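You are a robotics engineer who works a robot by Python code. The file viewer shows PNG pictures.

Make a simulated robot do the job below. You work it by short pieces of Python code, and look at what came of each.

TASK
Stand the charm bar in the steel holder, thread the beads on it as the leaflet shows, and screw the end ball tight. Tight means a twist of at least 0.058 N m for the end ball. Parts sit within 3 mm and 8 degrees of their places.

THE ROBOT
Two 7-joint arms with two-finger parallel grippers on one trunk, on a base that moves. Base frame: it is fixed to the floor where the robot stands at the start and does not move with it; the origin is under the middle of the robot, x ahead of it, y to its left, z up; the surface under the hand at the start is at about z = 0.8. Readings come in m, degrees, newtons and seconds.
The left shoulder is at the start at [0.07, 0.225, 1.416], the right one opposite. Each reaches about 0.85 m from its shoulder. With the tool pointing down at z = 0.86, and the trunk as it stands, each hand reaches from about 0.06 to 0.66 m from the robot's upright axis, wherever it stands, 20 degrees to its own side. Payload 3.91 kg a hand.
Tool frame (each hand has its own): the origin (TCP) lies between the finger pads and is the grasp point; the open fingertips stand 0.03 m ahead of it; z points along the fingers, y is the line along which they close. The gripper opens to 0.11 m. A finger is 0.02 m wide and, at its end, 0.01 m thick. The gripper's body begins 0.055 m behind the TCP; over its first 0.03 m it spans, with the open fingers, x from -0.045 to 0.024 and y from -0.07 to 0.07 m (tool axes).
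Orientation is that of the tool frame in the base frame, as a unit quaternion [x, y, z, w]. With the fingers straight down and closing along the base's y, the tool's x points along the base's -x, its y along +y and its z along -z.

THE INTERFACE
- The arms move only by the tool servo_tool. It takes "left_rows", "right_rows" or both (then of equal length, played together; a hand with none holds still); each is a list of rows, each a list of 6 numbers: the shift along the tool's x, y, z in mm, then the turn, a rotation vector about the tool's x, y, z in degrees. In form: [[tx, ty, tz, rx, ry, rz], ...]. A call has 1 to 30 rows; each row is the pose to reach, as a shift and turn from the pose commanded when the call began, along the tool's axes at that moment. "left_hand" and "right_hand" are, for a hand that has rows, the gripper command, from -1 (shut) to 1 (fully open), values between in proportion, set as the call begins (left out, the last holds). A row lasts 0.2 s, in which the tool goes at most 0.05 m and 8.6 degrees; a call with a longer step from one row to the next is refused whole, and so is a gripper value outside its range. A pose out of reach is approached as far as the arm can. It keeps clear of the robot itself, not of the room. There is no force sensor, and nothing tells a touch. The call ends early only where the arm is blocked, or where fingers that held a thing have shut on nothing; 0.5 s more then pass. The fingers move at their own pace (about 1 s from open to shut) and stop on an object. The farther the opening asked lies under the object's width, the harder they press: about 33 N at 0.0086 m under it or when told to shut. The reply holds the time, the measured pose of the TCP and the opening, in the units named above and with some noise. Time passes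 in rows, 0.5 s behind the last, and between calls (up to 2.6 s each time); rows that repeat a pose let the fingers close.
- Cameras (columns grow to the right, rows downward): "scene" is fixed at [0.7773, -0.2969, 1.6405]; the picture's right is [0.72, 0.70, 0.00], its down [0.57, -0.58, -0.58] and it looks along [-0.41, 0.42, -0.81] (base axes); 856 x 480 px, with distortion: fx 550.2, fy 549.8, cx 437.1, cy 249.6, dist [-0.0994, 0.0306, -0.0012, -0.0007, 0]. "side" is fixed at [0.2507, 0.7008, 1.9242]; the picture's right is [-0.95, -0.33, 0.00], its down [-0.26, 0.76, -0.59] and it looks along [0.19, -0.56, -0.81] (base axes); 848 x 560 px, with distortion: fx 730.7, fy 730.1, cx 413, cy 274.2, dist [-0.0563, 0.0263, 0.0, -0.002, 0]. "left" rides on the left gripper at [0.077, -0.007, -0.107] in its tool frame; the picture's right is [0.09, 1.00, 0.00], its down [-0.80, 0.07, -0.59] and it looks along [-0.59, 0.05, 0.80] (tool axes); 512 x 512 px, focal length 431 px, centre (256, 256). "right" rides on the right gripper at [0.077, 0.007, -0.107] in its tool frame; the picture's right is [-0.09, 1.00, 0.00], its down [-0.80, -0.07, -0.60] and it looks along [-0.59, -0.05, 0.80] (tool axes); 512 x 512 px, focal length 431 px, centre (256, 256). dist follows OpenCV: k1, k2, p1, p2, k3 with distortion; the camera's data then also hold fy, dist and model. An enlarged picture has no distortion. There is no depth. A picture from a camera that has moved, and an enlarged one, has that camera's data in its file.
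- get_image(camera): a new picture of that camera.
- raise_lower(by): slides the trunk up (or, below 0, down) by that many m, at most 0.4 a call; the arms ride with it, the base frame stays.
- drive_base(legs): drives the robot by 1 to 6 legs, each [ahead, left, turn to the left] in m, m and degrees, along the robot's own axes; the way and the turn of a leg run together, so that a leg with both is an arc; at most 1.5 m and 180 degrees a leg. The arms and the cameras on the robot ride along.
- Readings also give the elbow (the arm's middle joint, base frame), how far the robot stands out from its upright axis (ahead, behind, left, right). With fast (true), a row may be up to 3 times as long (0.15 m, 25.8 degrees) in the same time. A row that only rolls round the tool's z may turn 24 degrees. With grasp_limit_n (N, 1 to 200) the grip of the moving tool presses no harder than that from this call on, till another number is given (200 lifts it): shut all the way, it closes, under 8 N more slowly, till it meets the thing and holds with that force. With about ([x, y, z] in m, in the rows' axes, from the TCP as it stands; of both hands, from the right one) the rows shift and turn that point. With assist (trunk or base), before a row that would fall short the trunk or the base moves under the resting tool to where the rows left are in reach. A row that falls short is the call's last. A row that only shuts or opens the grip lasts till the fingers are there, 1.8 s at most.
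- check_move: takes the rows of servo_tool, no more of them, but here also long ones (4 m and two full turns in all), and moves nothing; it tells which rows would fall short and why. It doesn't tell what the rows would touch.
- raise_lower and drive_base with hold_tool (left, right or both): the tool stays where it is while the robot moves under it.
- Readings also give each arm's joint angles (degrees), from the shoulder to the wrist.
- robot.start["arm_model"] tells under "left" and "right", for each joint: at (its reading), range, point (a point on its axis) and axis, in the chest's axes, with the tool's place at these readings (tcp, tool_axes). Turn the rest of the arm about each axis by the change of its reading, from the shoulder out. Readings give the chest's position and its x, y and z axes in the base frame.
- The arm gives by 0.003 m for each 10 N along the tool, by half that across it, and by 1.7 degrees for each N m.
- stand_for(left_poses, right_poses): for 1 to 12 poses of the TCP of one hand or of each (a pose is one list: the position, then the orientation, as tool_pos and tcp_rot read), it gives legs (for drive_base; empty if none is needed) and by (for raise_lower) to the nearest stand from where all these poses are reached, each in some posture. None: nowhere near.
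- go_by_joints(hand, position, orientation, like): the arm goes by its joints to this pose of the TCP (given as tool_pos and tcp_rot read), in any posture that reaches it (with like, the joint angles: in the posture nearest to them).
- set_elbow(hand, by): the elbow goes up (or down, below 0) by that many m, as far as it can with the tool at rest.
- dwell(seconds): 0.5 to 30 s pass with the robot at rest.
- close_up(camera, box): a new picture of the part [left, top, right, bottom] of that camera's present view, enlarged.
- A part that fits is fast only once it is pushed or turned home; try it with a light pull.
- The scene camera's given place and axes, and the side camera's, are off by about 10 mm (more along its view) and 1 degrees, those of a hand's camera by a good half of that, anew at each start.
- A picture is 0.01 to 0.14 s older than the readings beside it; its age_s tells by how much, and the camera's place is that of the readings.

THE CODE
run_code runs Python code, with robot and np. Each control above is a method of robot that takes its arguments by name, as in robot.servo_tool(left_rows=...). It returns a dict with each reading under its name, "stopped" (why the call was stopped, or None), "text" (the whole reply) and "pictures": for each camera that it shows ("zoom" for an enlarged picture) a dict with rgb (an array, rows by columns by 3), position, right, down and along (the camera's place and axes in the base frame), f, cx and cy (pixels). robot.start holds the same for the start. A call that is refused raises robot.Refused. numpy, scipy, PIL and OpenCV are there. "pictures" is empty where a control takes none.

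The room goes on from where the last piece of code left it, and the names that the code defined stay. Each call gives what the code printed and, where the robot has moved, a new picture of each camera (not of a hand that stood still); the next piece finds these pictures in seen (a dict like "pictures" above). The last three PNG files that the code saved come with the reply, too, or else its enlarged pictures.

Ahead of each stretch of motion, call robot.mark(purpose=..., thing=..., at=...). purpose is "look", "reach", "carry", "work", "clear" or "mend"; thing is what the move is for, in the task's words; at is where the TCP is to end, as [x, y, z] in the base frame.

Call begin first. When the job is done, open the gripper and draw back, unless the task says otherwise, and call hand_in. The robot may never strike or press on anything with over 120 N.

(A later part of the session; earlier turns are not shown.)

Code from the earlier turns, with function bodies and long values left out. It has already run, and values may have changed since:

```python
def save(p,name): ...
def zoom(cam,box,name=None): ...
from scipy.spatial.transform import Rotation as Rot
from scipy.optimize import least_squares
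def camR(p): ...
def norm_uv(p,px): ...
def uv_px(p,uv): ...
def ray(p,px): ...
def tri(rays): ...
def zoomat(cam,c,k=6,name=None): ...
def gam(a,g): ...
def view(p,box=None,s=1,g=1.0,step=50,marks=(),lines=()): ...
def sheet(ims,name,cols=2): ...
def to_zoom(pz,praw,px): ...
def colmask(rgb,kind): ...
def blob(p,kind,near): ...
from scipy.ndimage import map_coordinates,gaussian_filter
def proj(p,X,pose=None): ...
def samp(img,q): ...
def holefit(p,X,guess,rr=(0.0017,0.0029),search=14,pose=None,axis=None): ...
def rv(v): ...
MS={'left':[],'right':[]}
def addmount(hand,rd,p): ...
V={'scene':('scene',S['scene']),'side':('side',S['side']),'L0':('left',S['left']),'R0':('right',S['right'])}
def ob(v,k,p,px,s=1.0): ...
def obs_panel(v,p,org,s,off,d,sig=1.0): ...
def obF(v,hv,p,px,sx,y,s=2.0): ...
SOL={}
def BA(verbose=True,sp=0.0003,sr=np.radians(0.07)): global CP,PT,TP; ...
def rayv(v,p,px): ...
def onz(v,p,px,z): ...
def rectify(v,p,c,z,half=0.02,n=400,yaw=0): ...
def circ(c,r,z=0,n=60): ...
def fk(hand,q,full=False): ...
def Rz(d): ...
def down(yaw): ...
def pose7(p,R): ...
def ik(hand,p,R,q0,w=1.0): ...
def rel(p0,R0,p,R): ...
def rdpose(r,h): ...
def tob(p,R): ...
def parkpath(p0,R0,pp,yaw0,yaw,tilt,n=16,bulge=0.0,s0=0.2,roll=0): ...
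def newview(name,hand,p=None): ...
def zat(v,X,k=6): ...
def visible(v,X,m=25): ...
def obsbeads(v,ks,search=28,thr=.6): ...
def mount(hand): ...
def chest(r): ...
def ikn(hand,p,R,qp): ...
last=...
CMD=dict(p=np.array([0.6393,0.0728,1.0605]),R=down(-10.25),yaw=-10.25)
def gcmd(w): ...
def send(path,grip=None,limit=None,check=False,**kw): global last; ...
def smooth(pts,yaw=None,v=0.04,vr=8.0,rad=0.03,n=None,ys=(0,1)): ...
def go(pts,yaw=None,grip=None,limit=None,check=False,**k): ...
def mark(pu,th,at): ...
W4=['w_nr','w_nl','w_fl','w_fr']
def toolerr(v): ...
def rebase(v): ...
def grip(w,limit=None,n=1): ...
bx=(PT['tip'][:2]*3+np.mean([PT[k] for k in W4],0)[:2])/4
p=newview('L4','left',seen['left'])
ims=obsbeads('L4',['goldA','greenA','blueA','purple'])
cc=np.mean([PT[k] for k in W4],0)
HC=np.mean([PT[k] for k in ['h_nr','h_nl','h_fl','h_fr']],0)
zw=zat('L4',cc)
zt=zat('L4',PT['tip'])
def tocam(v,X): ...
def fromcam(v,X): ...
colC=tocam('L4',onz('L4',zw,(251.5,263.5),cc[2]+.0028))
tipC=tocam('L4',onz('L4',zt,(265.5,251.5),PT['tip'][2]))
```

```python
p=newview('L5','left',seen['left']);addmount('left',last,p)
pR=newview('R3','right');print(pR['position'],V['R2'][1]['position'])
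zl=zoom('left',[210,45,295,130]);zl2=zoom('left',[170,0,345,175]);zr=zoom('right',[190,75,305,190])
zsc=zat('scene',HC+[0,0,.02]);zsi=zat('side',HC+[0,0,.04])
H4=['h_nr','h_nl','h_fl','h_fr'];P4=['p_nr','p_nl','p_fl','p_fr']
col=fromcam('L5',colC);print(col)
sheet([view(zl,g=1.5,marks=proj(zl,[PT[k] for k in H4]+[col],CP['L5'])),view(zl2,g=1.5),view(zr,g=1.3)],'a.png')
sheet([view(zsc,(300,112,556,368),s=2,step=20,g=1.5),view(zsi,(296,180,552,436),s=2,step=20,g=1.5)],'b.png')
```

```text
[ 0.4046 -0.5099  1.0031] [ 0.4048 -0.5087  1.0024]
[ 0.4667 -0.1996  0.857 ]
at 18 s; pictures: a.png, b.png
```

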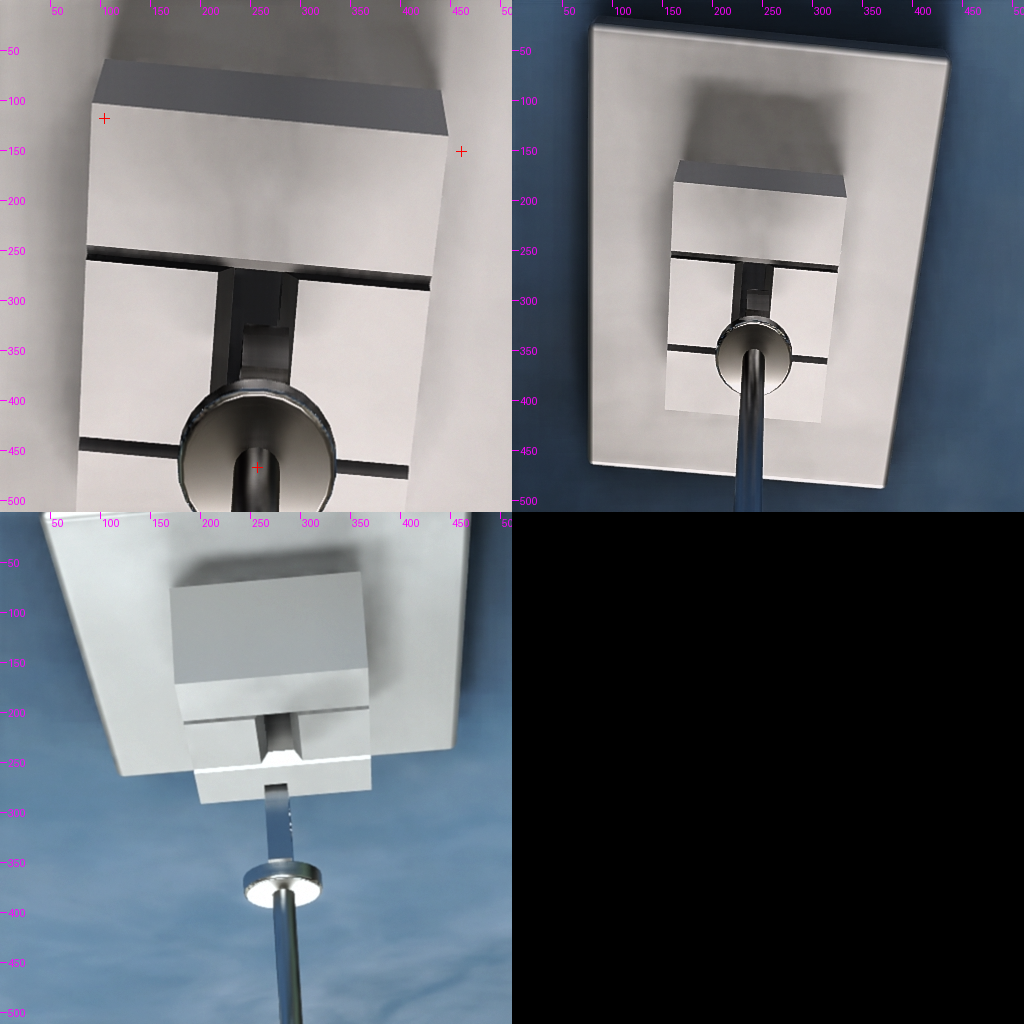

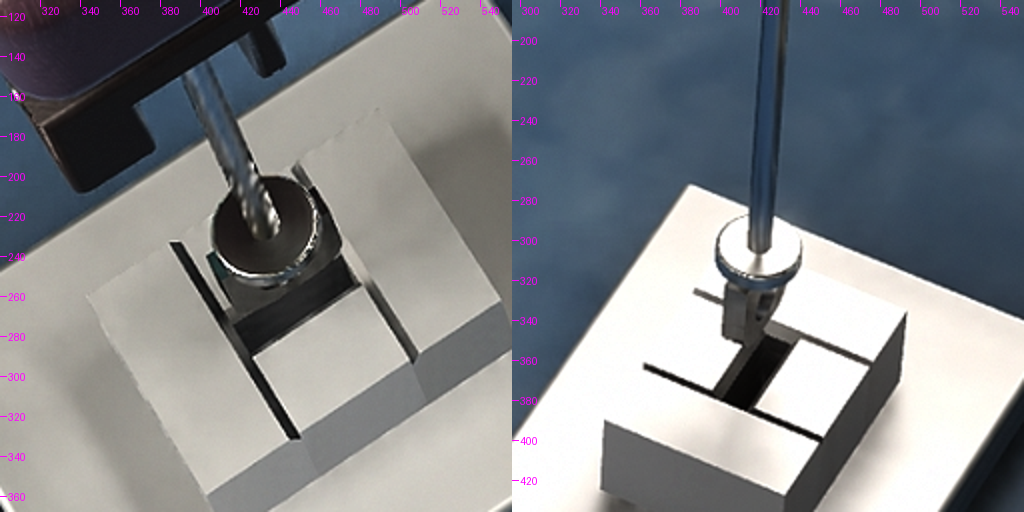

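```python
obs_panel('L5',zl,(0,0),1,(0,0),dict(h_nl=(92,102),h_fl=(448,135.5),hb_nl=(105,59),hb_fl=(440.5,90)),.8)
obs_panel('L5',zl2,(0,0),1,(512,0),dict(h_nr=(665,409),h_fr=(820.5,422)),.6)
obs_panel('L5',zl2,(0,0),1,(512,0),dict(p_nl=(591.5,26),p_fl=(949,60),p_fr=(884,488.5),p_nr=(590,464)),1.5)
obs_panel('R3',zr,(0,0),1,(0,512),dict(h_fr=(174.5,683.5),h_nr=(368,667.5),h_nl=(371.5,789),h_fl=(200.5,803.5),hb_nr=(359.5,570.5),p_nl=(454,748),p_fl=(121,776)),1.0)
ob('L5','col5',zl,(257,467),.7);ob('R3','col5',zr,(283.5,892-512),1)
obs_panel('scene',zsc,(300,112),2,(0,0),dict(col5=(266,225)),.6);obs_panel('side',zsi,(296,180),2,(512,0),dict(col5=(759,246)),.6)
BA(verbose=['L5','R3','col5','c']+H4,sp=.0006,sr=np.radians(.1));print(toolerr('L5'))
HC=np.mean([PT[k] for k in H4],0)
col=fromcam('L5',colC);tp=fromcam('L5',tipC);ax=(tp-col)/np.linalg.norm(tp-col)
print(HC,col,PT['col5'],tp,ax)
d=PT['h_fl']+PT['h_nl']-PT['h_fr']-PT['h_nr'];print(np.degrees(np.arctan2(-d[0],d[1])))
d=PT['w_fl']+PT['w_nl']-PT['w_fr']-PT['w_nr'];print(np.degrees(np.arctan2(-d[0],d[1])))
```

```text
rms 0.3668363870904874 []
('c', 'scene') [  2.16  -4.29 -12.7   -7.38   7.01   0.55] [1.22 1.33 0.9  1.46 1.33 0.83]
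('c', 'side') [ 0.16 -0.65 -3.7   1.   -0.15  3.58] [2.04 2.   1.25 1.47 1.53 1.11]
('c', 'left') [ 3.66 -0.16 -4.17 -4.28 -6.47 -3.69] [0.23 0.26 0.35 1.18 1.25 0.83]
('c', 'right') [ 0.99 -4.7  -4.91 -3.   12.15  2.92] [0.3  0.35 0.36 1.89 1.61 0.97]
('v', 'L5') [ 0.73 -0.86  0.79 -0.27 -0.46 -0.3 ] [0.37 0.43 0.5  1.59 1.55 1.44]
('v', 'R3') [-0.39  0.25 -0.32 -0.38 -0.46  1.07] [0.42 0.53 0.46 1.46 1.52 1.5 ]
('p', 'col5') [ 467.47 -200.43  857.76] [0.32 0.37 0.47]
('p', 'h_fl') [ 486.53 -181.45  828.47] [0.33 0.36 0.49]
('p', 'h_fr') [ 478.71 -225.59  828.46] [0.34 0.39 0.47]
('p', 'h_nl') [ 454.14 -175.65  828.47] [0.34 0.36 0.48]
('p', 'h_nr') [ 446.33 -219.84  828.49] [0.34 0.39 0.47]
(array([ 0.468 , -0.2004,  0.9729]), array([ 1.4456,  0.5122, -1.1305]), array([ 0.0305,  0.2798, -0.0543]))
[ 0.4664 -0.2006  0.8285] [ 0.4675 -0.2005  0.8577] [ 0.4675 -0.2004  0.8578] [ 0.468  -0.2009  0.978 ] [ 0.0044 -0.0026  1.    ]
-10.040147216110318
-10.283820285741175
at 18 s; pictures: none, as the robot has not moved
```

```python
rebase('L5')
tab=col-ax*0.015;xy=CMD['p'][:2]+HC[:2]-tab[:2];zseat=CMD['p'][2]-(col[2]-HC[2]-0.0028);print(xy,zseat)
z0=CMD['p'][2]
send([(np.r_[xy,z],CMD['R']) for z in [z0-.003,z0-.006,z0-.009,z0-.012,z0-.015,z0-.019,z0-.023,zseat,zseat-.001,zseat-.002]])
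zl=zoom('left',[210,75,295,160]);zr=zoom('right',[190,40,305,155]);zsi=zat('side',HC+[0,0,.04])
sheet([view(zl,g=1.3),view(zr,g=1.3),view(zsi,(296,240,552,496),s=2,step=20,g=1.5),view(zoomat('left',(247,260)))],'a.png')
```

```text
[ 0.467  -0.2006] 0.9464337340444198
t 20.0 rows 10 pos [ 0.4665 -0.2018  0.9475] err mm [-0.5 -1.2  3.1] deg [-0.07  0.09  0.01] open 0.003 q [74.3, 1.2, -113.9, 91.3, -65.9, -16.3, 90.0] trunk 0.029
at 20 s; pictures: scene, left, side, a.png
```

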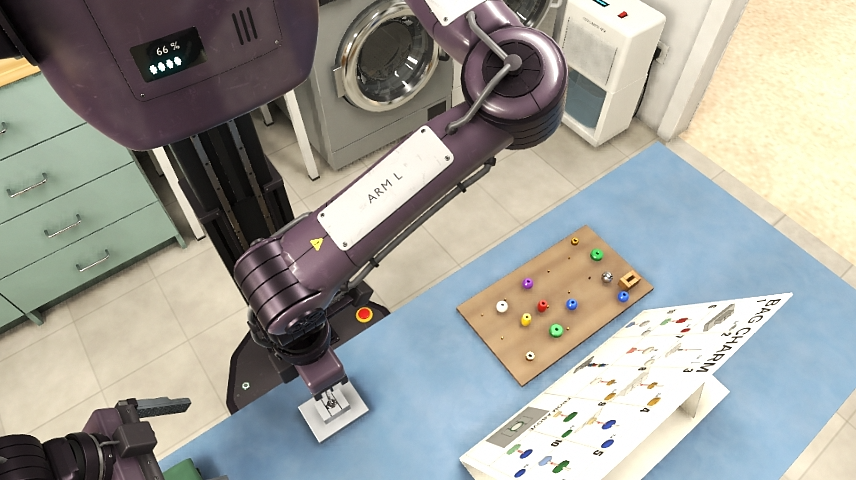

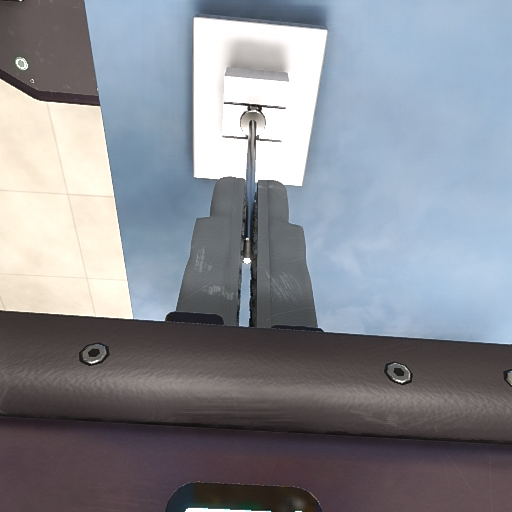

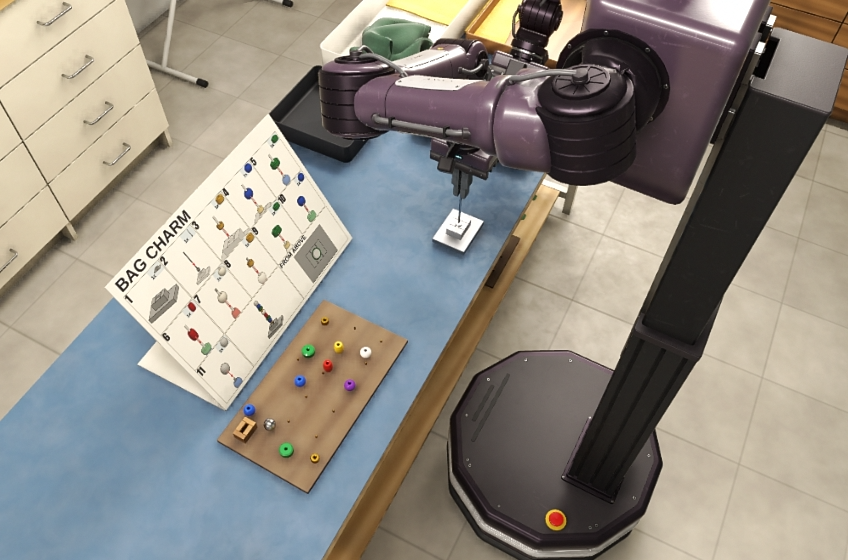

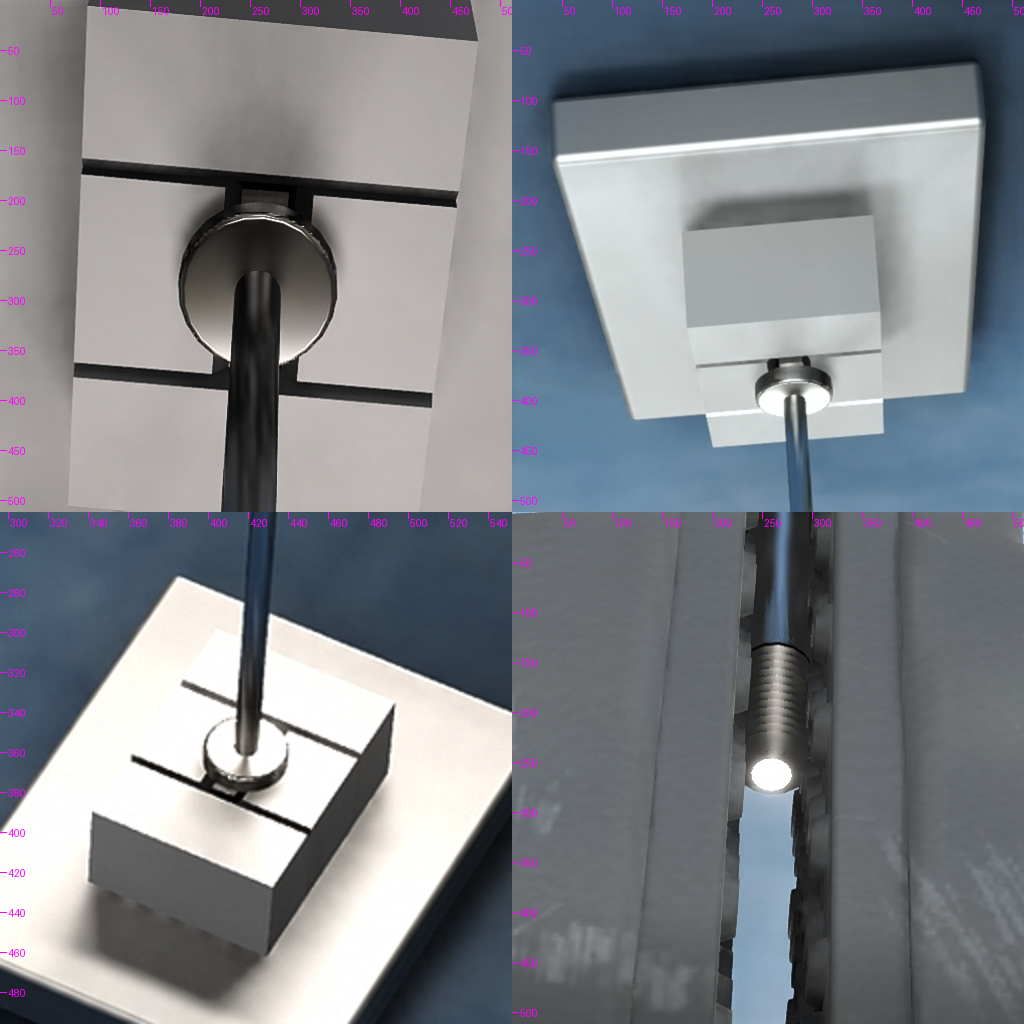

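```python
p=newview('L6','left',seen['left']);addmount('left',last,p);newview('R4','right')
def edgepts(p,pose,edges,search,step=14,thr=3.0):
    g=gaussian_filter(np.asarray(p['rgb']).astype(float),(1,1,0));H,W=g.shape[:2];out=[]
    for A,B in edges:
        a,b=proj(p,A,pose),proj(p,B,pose);L=np.linalg.norm(b-a);t=(b-a)/L;n=np.array([-t[1],t[0]])
        for s in np.linspace(0,1,max(3,int(L/step))+2)[1:-1]:
            X=A+(B-A)*s;q=proj(p,X,pose)
            if not(4<q[0]<W-4 and 4<q[1]<H-4): continue
            d=np.arange(-search,search+.1,.5)
            Q=q+d[:,None,None]*n+np.arange(-3,4)[None,:,None]*t
            pr=np.stack([samp(g[...,c],Q).mean(1) for c in range(3)],-1)
            gr=np.linalg.norm(np.gradient(pr,axis=0),axis=1)*2/1.73;i=gr.argmax()
            if gr[i]<thr or i in (0,len(d)-1): continue
            o=.5*(gr[i-1]-gr[i+1])/(gr[i-1]-2*gr[i]+gr[i+1]-1e-9)
            out.append((p,X,q+(d[i]+o*.5)*n,n))
    return out
def fitpose(v,E=(),Q=(),sp=.001,sr=np.radians(.12),ref=None):
    c,p=V[v];d=SOL['c',c];R=camR(p);R0,t0=ref if ref else (R@rv(d[3:]),p['position']+R@d[:3])
    def pose(x): return rv(x[3:])@R0,t0+x[:3]
    def f(x):
        P=pose(x)
        return np.r_[[(proj(pz,X,P)-q)@n/1.0 for pz,X,q,n in E],np.ravel([(proj(pz,X,P)-q)/.7 for pz,X,q in Q]),x[:3]/sp,x[3:]/sr]
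    x0=np.r_[CP[v][1]-t0,Rot.from_matrix(CP[v][0]@R0.T).as_rotvec()]
    o=least_squares(f,x0,x_scale=1e-3,loss='soft_l1',f_scale=1.5);o=least_squares(f,o.x,x_scale=1e-3,loss='cauchy',f_scale=2);CP[v]=pose(o.x)
    Rm,tm=mount(c);Rn=CP[v][0]@rv(d[3:]).T;tn=CP[v][1]-Rn@d[:3];Rt=Rn@Rm.T;TP[v]=(Rt,tn-Rt@tm)
    return o.x,o.fun[:-6]
def holder_edges(hand):
    P={k:PT[k] for k in H4};dz=np.array([0,0,-.018])
    e=[(P['h_nr'],P['h_nl']),(P['h_nl'],P['h_fl']),(P['h_fl'],P['h_fr']),(P['h_fr'],P['h_nr'])]
    a,b=('h_nl','h_fl') if hand=='left' else ('h_nr','h_fr')
    return e+[(P[a]+dz,P[b]+dz),(P[a],P[a]+dz),(P[b],P[b]+dz)]
def coarse(p,v,edges,search=30):
    g=gaussian_filter(np.asarray(p['rgb']).astype(float).mean(2),1.5);gy,gx=np.gradient(g);Q=[];N=[];XX=[]
    for A,B in edges:
        a,b=proj(p,A,CP[v]),proj(p,B,CP[v]);L=np.linalg.norm(b-a);t=(b-a)/L
        for s in np.linspace(0,1,int(L/6)+2): Q.append(a+(b-a)*s);N.append([-t[1],t[0]])
    Q=np.array(Q);N=np.array(N);G=np.stack(np.meshgrid(*[np.arange(-search,search+1,1.)]*2),-1).reshape(-1,1,2)
    s=np.minimum(abs(samp(gx,Q+G)*N[:,0]+samp(gy,Q+G)*N[:,1]),3).mean(1);sh=G[s.argmax(),0]
    dep=tocam(v,edges[0][0])[2];CP[v]=(CP[v][0],CP[v][1]-CP[v][0]@np.r_[sh/p['f']*dep,0]);return sh
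def lochold(v,p=None,k=None):
    hand=V[v][0];p=p or zat(v,HC-[0,0,.004],k or (4.5 if hand=='left' else 6));ed=holder_edges(hand)
    sh=coarse(p,v,ed)
    for s in (6,3): E=edgepts(p,CP[v],ed,s,thr=1.5);x,r=fitpose(v,E)
    print(v,'shift',sh,'n',len(r),'med res',np.median(abs(r)).round(2),'dx',(x*1e3).round(1))
    return p,view(p,g=1.3,marks=proj(p,[PT[k] for k in H4],CP[v]),step=0)
_,i1=lochold('L6');_,i2=lochold('R4',zr);print(toolerr('L6'))
print(fromcam('L6',colC),fromcam('L6',tipC),tri([rayv('L6',zl,(258,287.5)),rayv('R4',zr,(282.5,399)),rayv('side',zsi,(246/2+296,(748-512)/2+240))]))
sheet([i1,i2],'a.png')
```

```text
L6 shift [4. 7.] n 107 med res 0.09 dx [-0.4  0.1 -1.8  0.7  0.4  0.1]
R4 shift [-3.  1.] n 64 med res 0.16 dx [ 0.1  1.1 -1.2  0.7 -0.7  1.7]
(array([ 0.4664, -0.1996,  0.9462]), array([-0.6504,  1.0002,  1.7547]), array([-0.0365,  0.1183,  0.0002]))
[ 0.4662 -0.1998  0.831 ] [ 0.4663 -0.2     0.9513] (array([ 0.4662, -0.2   ,  0.8313]), array([0.2496, 0.1083, 0.2676]))
at 20 s; pictures: a.png
```

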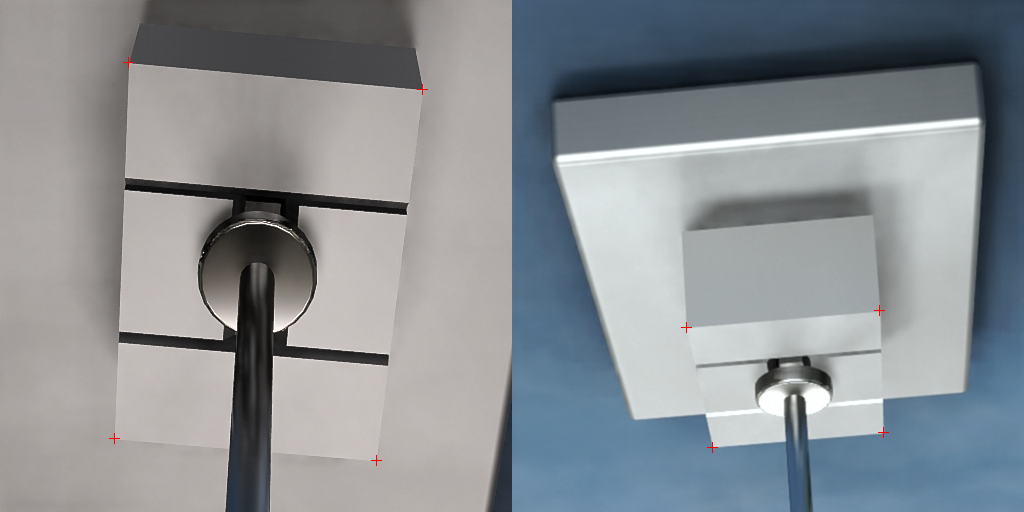

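```python
BEAD=dict(gold=dict(h=.009,d=.014,rt=.0063,g=.0018),green=dict(h=.012,d=.024,rt=.0095,g=.002),blue=dict(h=.016,d=.020,rt=.006,g=.0025),white=dict(h=.016,d=.020,rt=.006,g=.0025),red=dict(h=.022,d=.017,rt=.0061,g=.006))
def bd(k): return BEAD[k.rstrip('AB')]
def gz(k): return PT[k][2]+.001-bd(k)['h']+bd(k)['g']+.03
def prez(k): return PT[k][2]+.001+.012+.03
mark('clear','charm bar',[*HC[:2],1.0])
grip(0.028)
k='goldB'
mark('reach','gold bead',[*PT[k][:2],gz(k)])
go([[*CMD['p'][:2],1.015],[*PT[k][:2],0.92],[*PT[k][:2],prez(k)]],rad=[(0.025,0.06),(0.08,0.045)],v=0.04,check=True)
```

```text
t 20.7 rows 1 pos [ 0.4673 -0.1996  0.9467] err mm [0.3 1.  2.3] deg [0.01 0.16 0.01] open 0.0284 q [74.2, 1.2, -113.9, 91.2, -65.9, -16.3, 89.9] trunk 0.029  
t 24.0 rows 14 pos [0.6322 0.0831 0.8586] err mm [-0.3 -0.5  0.5] deg [-0.06  0.25  0.01] open 0.0284 q [71.5, 39.6, -122.2, 80.0, -44.4, -7.0, 41.7] trunk 0.029
at 24 s; pictures: scene, left, side
```

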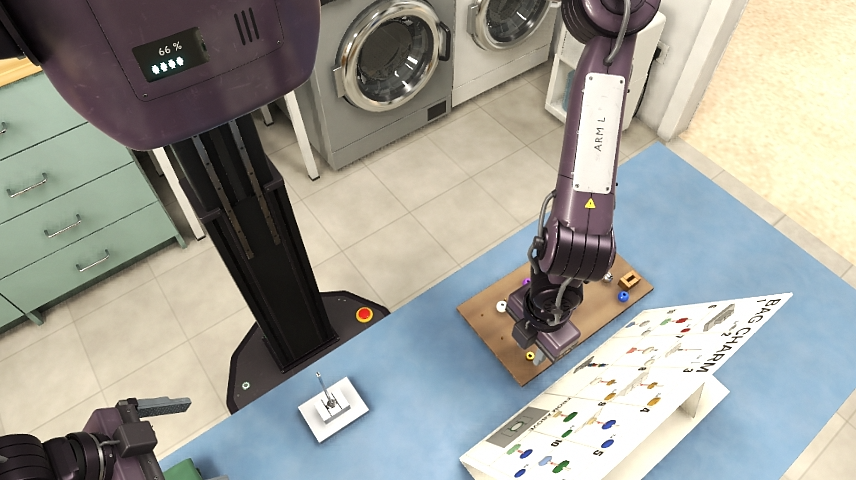

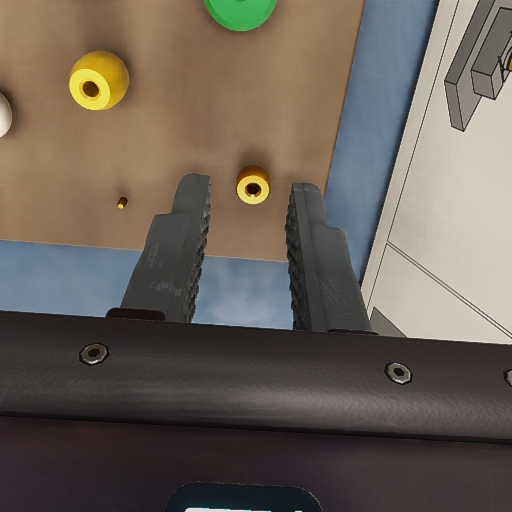

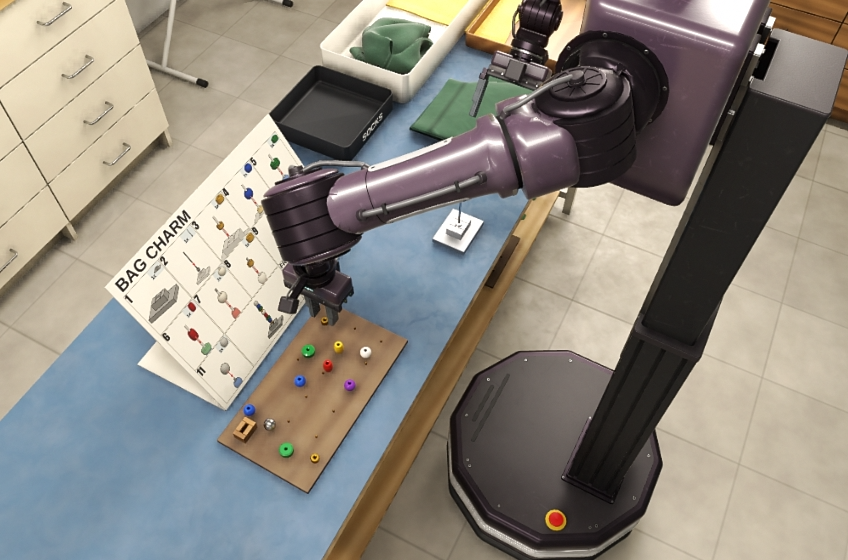

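```python
ONB=['goldA','goldB','greenA','greenB','blueA','blueB','red','white','yellow','purple']
NV=[10]
def nv(hand='left'):
    NV[0]+=1;v=hand[0].upper()+str(NV[0]);newview(v,hand);return v
def locboard(v,ks=None):
    Q=[];ims=[]
    for k in ks or ONB:
        if not visible(v,PT[k],12): continue
        p=zat(v,PT[k],4);g=proj(p,PT[k],CP[v]);ce,r,s,h=holefit(p,PT[k],g,rr=(.0024,.0026),search=36,pose=CP[v])
        print(' ',v,k,(ce-g).round(1),round(r*1e3,2),round(s,2))
        if s>.55: Q.append((p,PT[k],ce))
        ims.append(view(p,(ce[0]-75,ce[1]-75,ce[0]+75,ce[1]+75),marks=[ce],lines=[h],step=0))
    x,r=fitpose(v,Q=Q);print('  dx',(x*1e3).round(1),'res',r.round(1),'tool',toolerr(v))
    return ims,Q
v=nv();ims,Q=locboard(v)
TIP=np.r_[HC[:2],0.9514]
ts=zat('scene',TIP);td=zat('side',TIP)
def tipviews():
    global ts,td
    ts=zat('scene',TIP);td=zat('side',TIP);o=[]
    for p,c in [(ts,'scene'),(td,'side')]:
        q=proj(p,TIP,CP[c]);o.append(view(p,(q[0]-30,q[1]-30,q[0]+30,q[1]+30),s=5,step=10,marks=[q]))
    return o
zs=zat('side',PT[k]);Rt,tt=TP[v]
F=np.array([tt+Rt@[sx*.0097,sy*.0149,.03] for sx in (-1,1) for sy in (-1,1)])
sheet(ims+tipviews()+[view(zs,(350,180,550,380),s=1.5,marks=proj(zs,F,CP['side']))],'a.png',3)
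```

```text
L11 goldB [-0.2  1.7] 2.68 0.68
  L11 yellow [2.4 7.1] 2.51 0.67
  dx [ 0.2  0.6  0.5 -0.7 -0.5 -2.3] res [-0.1  0.5  0.1 -0.4] tool (array([0.6314, 0.0845, 0.8574]), array([-1.1236,  0.8735, -0.6737]), array([-0.0994,  0.0825, -0.0624]))
at 24 s; pictures: a.png
```

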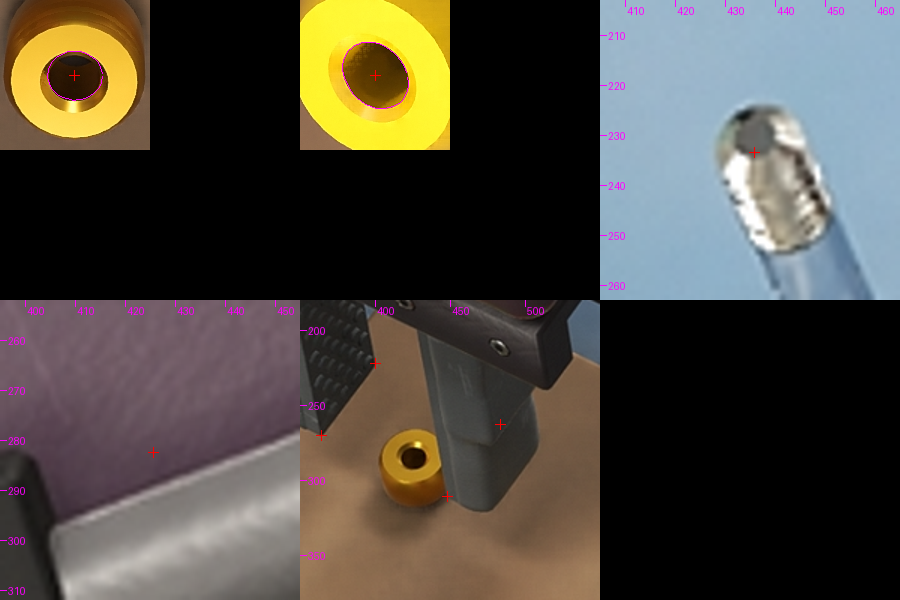

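```python
TIP=onz('scene',ts,(435.8,229.6),0.9514);print(TIP)
def pick(k,v,F=10):
    rebase(v)
    go([[*PT[k][:2],gz(k)]],v=0.012)
    grip(0,limit=F)
pick('goldB',v)
v=nv();ims,Q=locboard(v,['goldB','yellow','white']);sheet(ims,'a.png',4)
```

```text
[ 0.4656 -0.2     0.9514]
t 24.8 rows 2 pos [0.6328 0.083  0.8398] err mm [ 0.3 -0.6  0.9] deg [-0.06  0.25  0.01] open 0.0284 q [69.0, 37.5, -122.2, 76.0, -42.7, -6.3, 40.7] trunk 0.029  
t 26.5 rows 1 pos [0.6344 0.0814 0.841 ] err mm [ 1.9 -2.2  2.1] deg [-0.23  0.1   0.01] open 0.0125 q [69.0, 37.8, -122.1, 76.4, -42.5, -6.5, 40.7] trunk 0.029  
  L12 goldB [-5.1  5. ] 2.57 0.6
  L12 yellow [-14.1  -4.7] 2.56 0.69
  dx [-0.  -0.7 -1.6  1.1  0.5  5.5] res [ 0.1 -0.5 -0.1  0.4] tool (array([0.6325, 0.0837, 0.839 ]), array([0.0269, 0.0571, 0.1771]), array([-0.1855,  0.1525,  0.2928]))
at 26 s; pictures: scene, left, side, a.png
```

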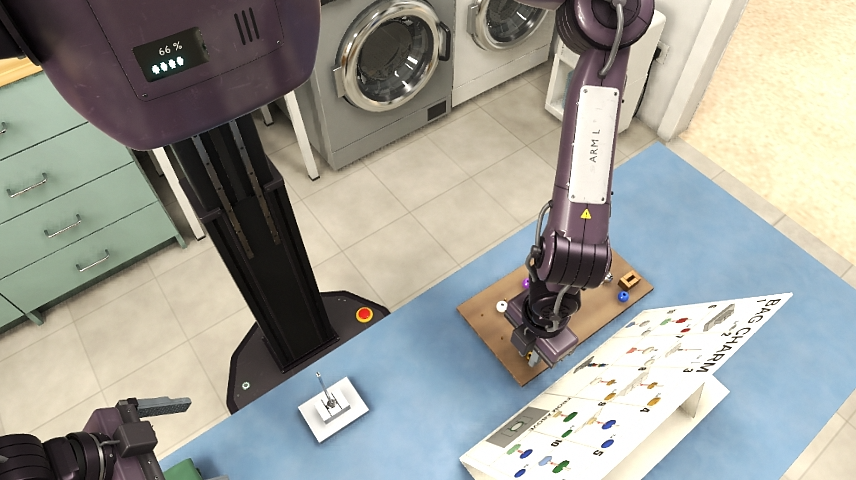

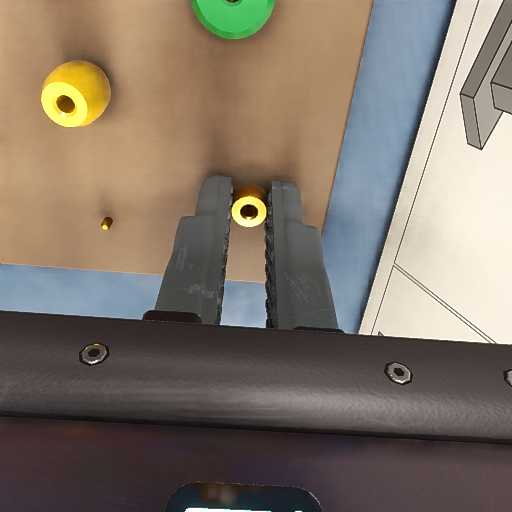

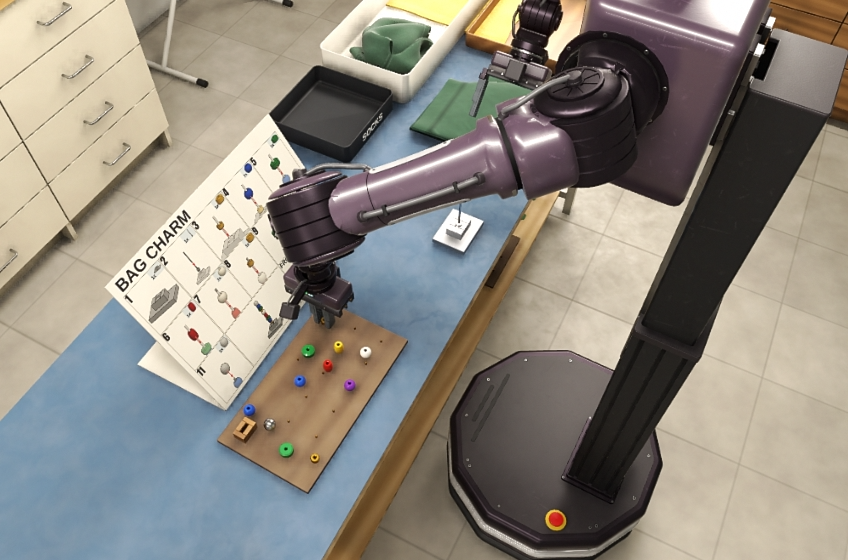

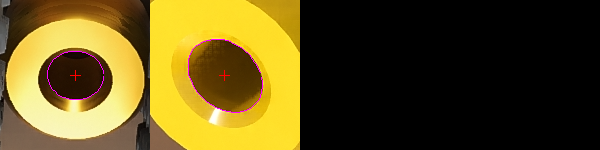

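```python
def carry(k,gap=0.008,yaw=None):
    z=TIP[2]+gap+bd(k)['g']+.03
    mark('carry',k.rstrip('AB')+' bead',[*TIP[:2],0.92])
    if k in ONB: ONB.remove(k)
    go([[*CMD['p'][:2],0.94],[*TIP[:2],z+.05],[*TIP[:2],z]],rad=[(0.075,0.1),(0.09,0.04)],v=0.04,yaw=yaw,check=True)
print(tocam(v,PT[k]),TP[v][0].T@(PT[k]-TP[v][1]))
INH=tocam(v,PT[k])
carry(k)
def hover(k):
    global v,vr,zb,zr,zsi,B
    v=nv();vr=nv('right');_,i1=lochold(v);_,i2=lochold(vr);print(toolerr(v))
    X=fromcam(v,INH);zb=zat(v,X-[0,0,.008],5)
    ce,r,s,h=holefit(zb,X,proj(zb,X,CP[v]),rr=(.0024,.0026),search=28,pose=CP[v]);print('hole moved px',ce-proj(zb,X,CP[v]),s)
    X=onz(v,zb,ce,X[2]);b=bd(k);B=X+[0,0,.001-b['h']];print('bead bottom',B,'minus tip',(B-TIP)*1e3)
    zr=zat(vr,TIP+[0,0,.005]);zsi=zat('side',TIP+[0,0,.005]);o=[]
    for p,w,bx,s in [(zb,v,None,1),(zr,vr,(96,96,416,416),1.6),(zsi,'side',(339,197,509,367),3)]:
        L=[proj(p,circ(B,rr,z),CP[w]) for rr,z in [(b['rt'],0),(b['rt'],b['h'])]]
        o.append(view(p,bx,s,marks=proj(p,[TIP,B],CP[w]),lines=L))
    sheet(o+[i1],'a.png')
hover(k)
```

```text
[-0.0025 -0.0163  0.1554] [0.    0.    0.024]
t 29.7 rows 14 pos [ 0.4672 -0.201   0.9932] err mm [ 1.6 -1.   2. ] deg [0.19 0.31 0.01] open 0.0125 q [80.2, 2.0, -111.0, 97.3, -70.0, -12.2, 94.9] trunk 0.029  
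L13 shift [ 1. -4.] n 100 med res 0.09 dx [-0.2 -0.7 -0.4 -0.2  0.4  1. ]
R14 shift [-5.  2.] n 79 med res 0.12 dx [ 0.1  1.  -1.6  1.4 -1.   2. ]
(array([ 0.4677, -0.1994,  0.9925]), array([2.082 , 0.6045, 1.2998]), array([ 0.2184,  0.158 , -0.007 ]))
hole moved px [14.7961  6.2689] 0.30508173165365976
bead bottom [ 0.4687 -0.1999  0.9605] minus tip [3.0618 0.1077 9.1228]
at 30 s; pictures: scene, left, side, a.png
```

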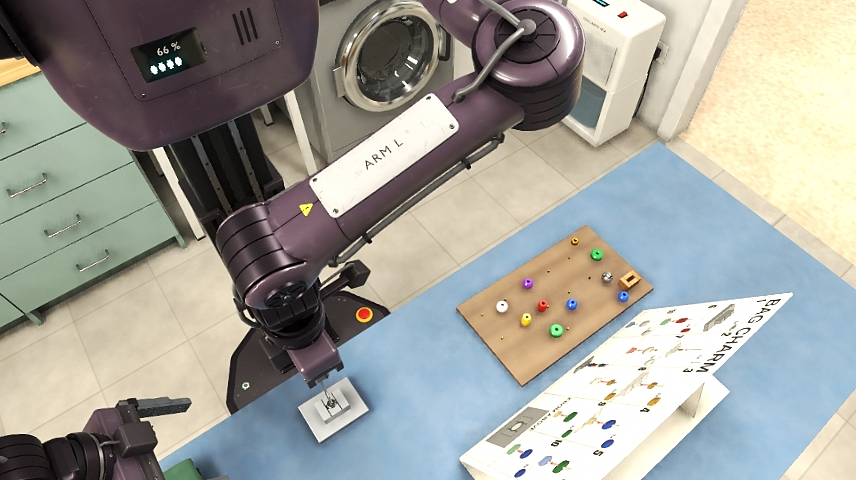

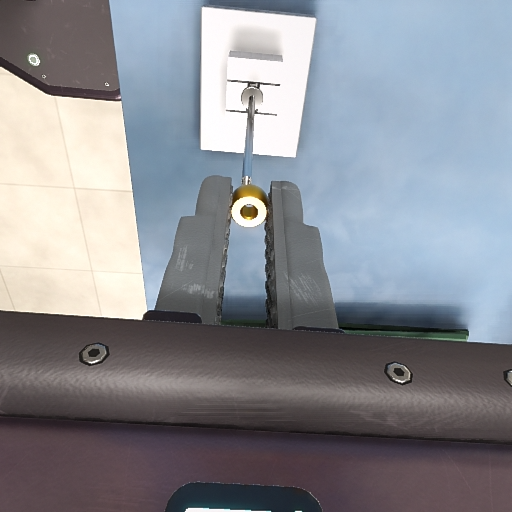

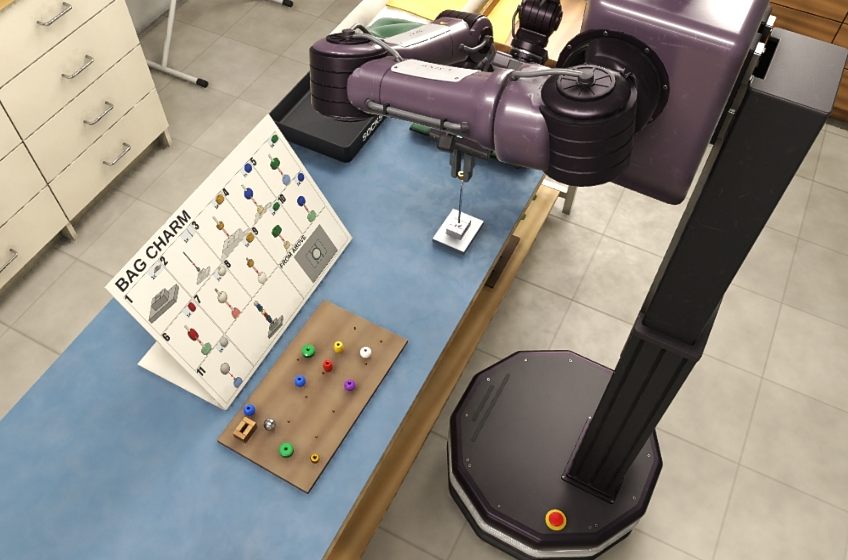

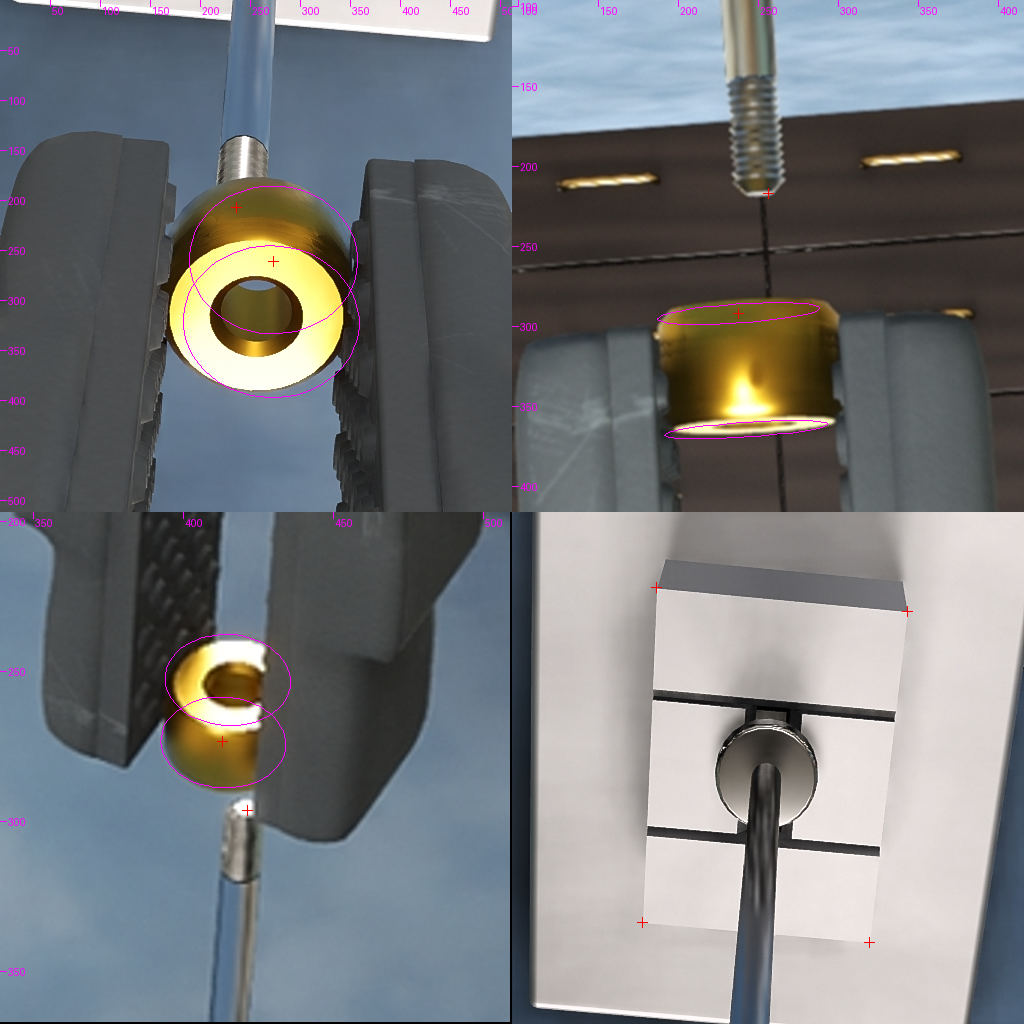

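```python
T1,e=tri([rayv(v,zb,(256.8,315)),rayv(vr,zr,(245.7,361.9)),rayv('side',zsi,(417.8,254.8))]);print('bead top',T1,e,fromcam(v,INH))
print('LR only',tri([rayv(v,zb,(256.8,315)),rayv(vr,zr,(245.7,361.9))]))
Sh,e=tri([rayv(v,zb,(243.5,157.5)),rayv(vr,zr,(245.7,147))]);print('shoulder',Sh,e)
print('tip',tri([rayv(vr,zr,(250.7,218.2)),rayv('side',zsi,(419.8,295.8))]),TIP)
print('tip',tri([rayv(vr,zr,(250.7,218.2)),rayv('side',zsi,(419.8,295.8)),rayv('scene',ts,(435.8,229.6))]))
```

```text
bead top [ 0.4679 -0.1996  0.9692] [0.3263 0.4186 0.2376] [ 0.4677 -0.1993  0.9685]
LR only (array([ 0.468 , -0.1994,  0.9692]), array([0.3426, 0.3426]))
shoulder [ 0.4661 -0.2002  0.9425] [0.2419 0.2419]
tip (array([ 0.4663, -0.2002,  0.9515]), array([0.0431, 0.0431])) [ 0.4656 -0.2     0.9514]
tip (array([ 0.4661, -0.2001,  0.9516]), array([0.2635, 0.121 , 0.362 ]))
at 30 s; pictures: none, as the robot has not moved
```

```python
TIP=np.array([0.4662,-0.2002,0.9515]);B=T1-[0,0,.009]
rebase(v);xy=CMD['p'][:2]+TIP[:2]-B[:2];z0=CMD['p'][2]
send([(np.r_[xy,z0-d/1e3],CMD['R']) for d in [2,4.5,7,10,14,20]])
def look():
    global v,vr,zr
    v=nv();vr=nv('right');_,i1=lochold(v);_,i2=lochold(vr);print(toolerr(v))
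    zr=zoom('right',[130,85,390,345]);z2=zat(vr,TIP-[0,0,.004])
    sheet([view(zr,step=0).rotate(180),view(z2,step=0,marks=[proj(z2,TIP,CP[vr])]).rotate(180)],'a.png')
look()
```

```text
t 31.2 rows 6 pos [ 0.4631 -0.2022  0.9718] err mm [-2.9 -2.2 -0.7] deg [ 0.19  0.31 -0.15] open 0.0125 q [78.0, 1.0, -112.7, 94.8, -68.1, -13.7, 93.5] trunk 0.029  
L15 shift [-6. -8.] n 107 med res 0.09 dx [ 0.5 -0.9 -0.1 -0.9 -0.3  1.7]
R16 shift [-5.  1.] n 81 med res 0.12 dx [ 0.2  1.1 -1.5  1.3 -1.1  2.4]
(array([ 0.4644, -0.2014,  0.9724]), array([-1.5763, -1.3485, -0.0718]), array([ 0.2139,  0.1639, -0.0649]))
at 31 s; pictures: scene, left, side, a.png
```

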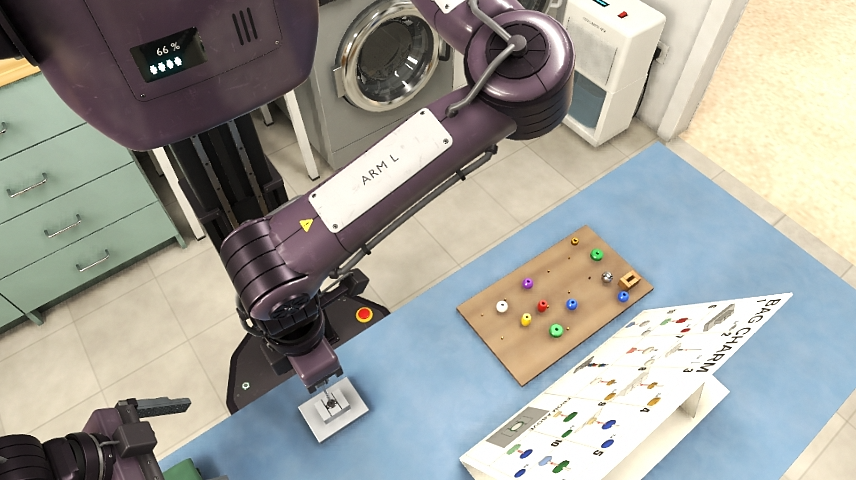

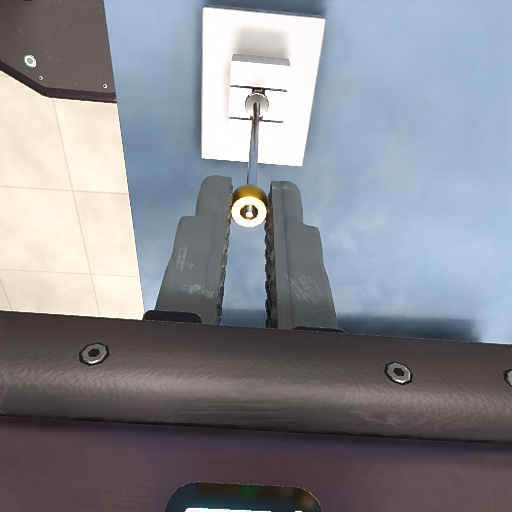

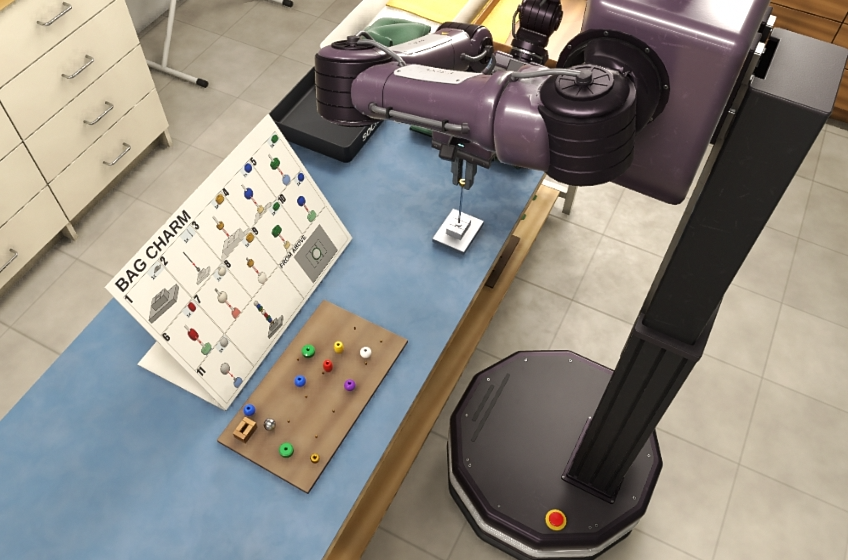

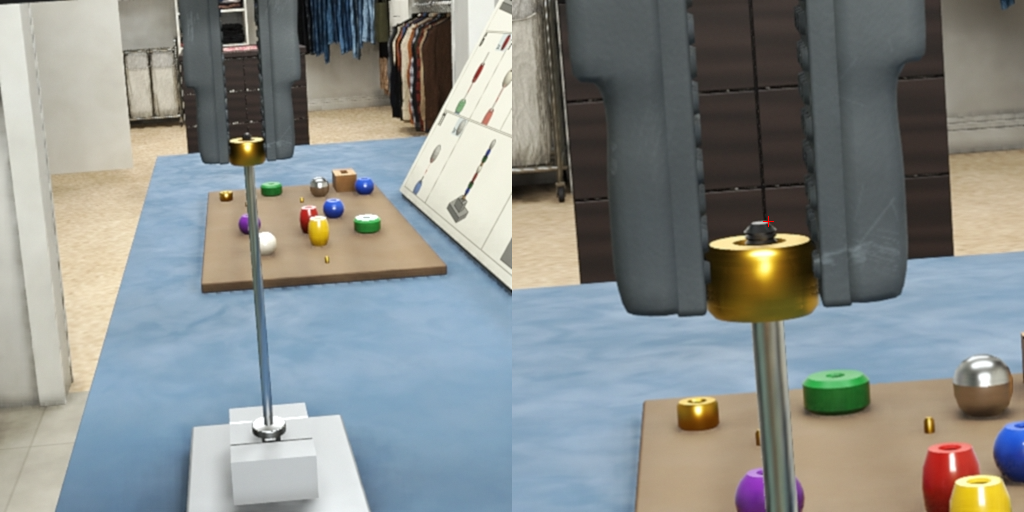

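```python
OFF=np.array([2.4,2.0,-0.5])*1e-3   # sum of the rebases so far
def rebase(v,w=1.0):
    global OFF
    d=(TP[v][1]-CMD['p'])*w;OFF=OFF+d;CMD['p']=CMD['p']+d
def rawerr(v): return ((TP[v][1]-CMD['p']+OFF)*1e3).round(2)
rebase(v,0.7)
go([[*HC[:2],0.955],[*HC[:2],0.906]],v=0.012,rad=0.005)
look();print(rawerr(v))
```

```text
t 33.0 rows 8 pos [ 0.4646 -0.2025  0.9072] err mm [-1.8 -1.9  1.2] deg [0.19 0.31 0.01] open 0.0125 q [71.7, -1.5, -119.0, 85.3, -60.2, -15.9, 87.3] trunk 0.029  
L17 shift [-6.  3.] n 86 med res 0.14 dx [ 0.5 -0.2 -1.2 -0.  -0.9 -0.9]
R18 shift [-5.  2.] n 78 med res 0.14 dx [ 0.2  1.1 -1.5  1.4 -1.2  2.3]
(array([ 0.4653, -0.2003,  0.9063]), array([-1.0938,  0.3804,  0.3209]), array([0.1209, 0.2779, 0.068 ]))
[ 0.2   1.44 -0.23]
at 33 s; pictures: scene, left, side, a.png
```

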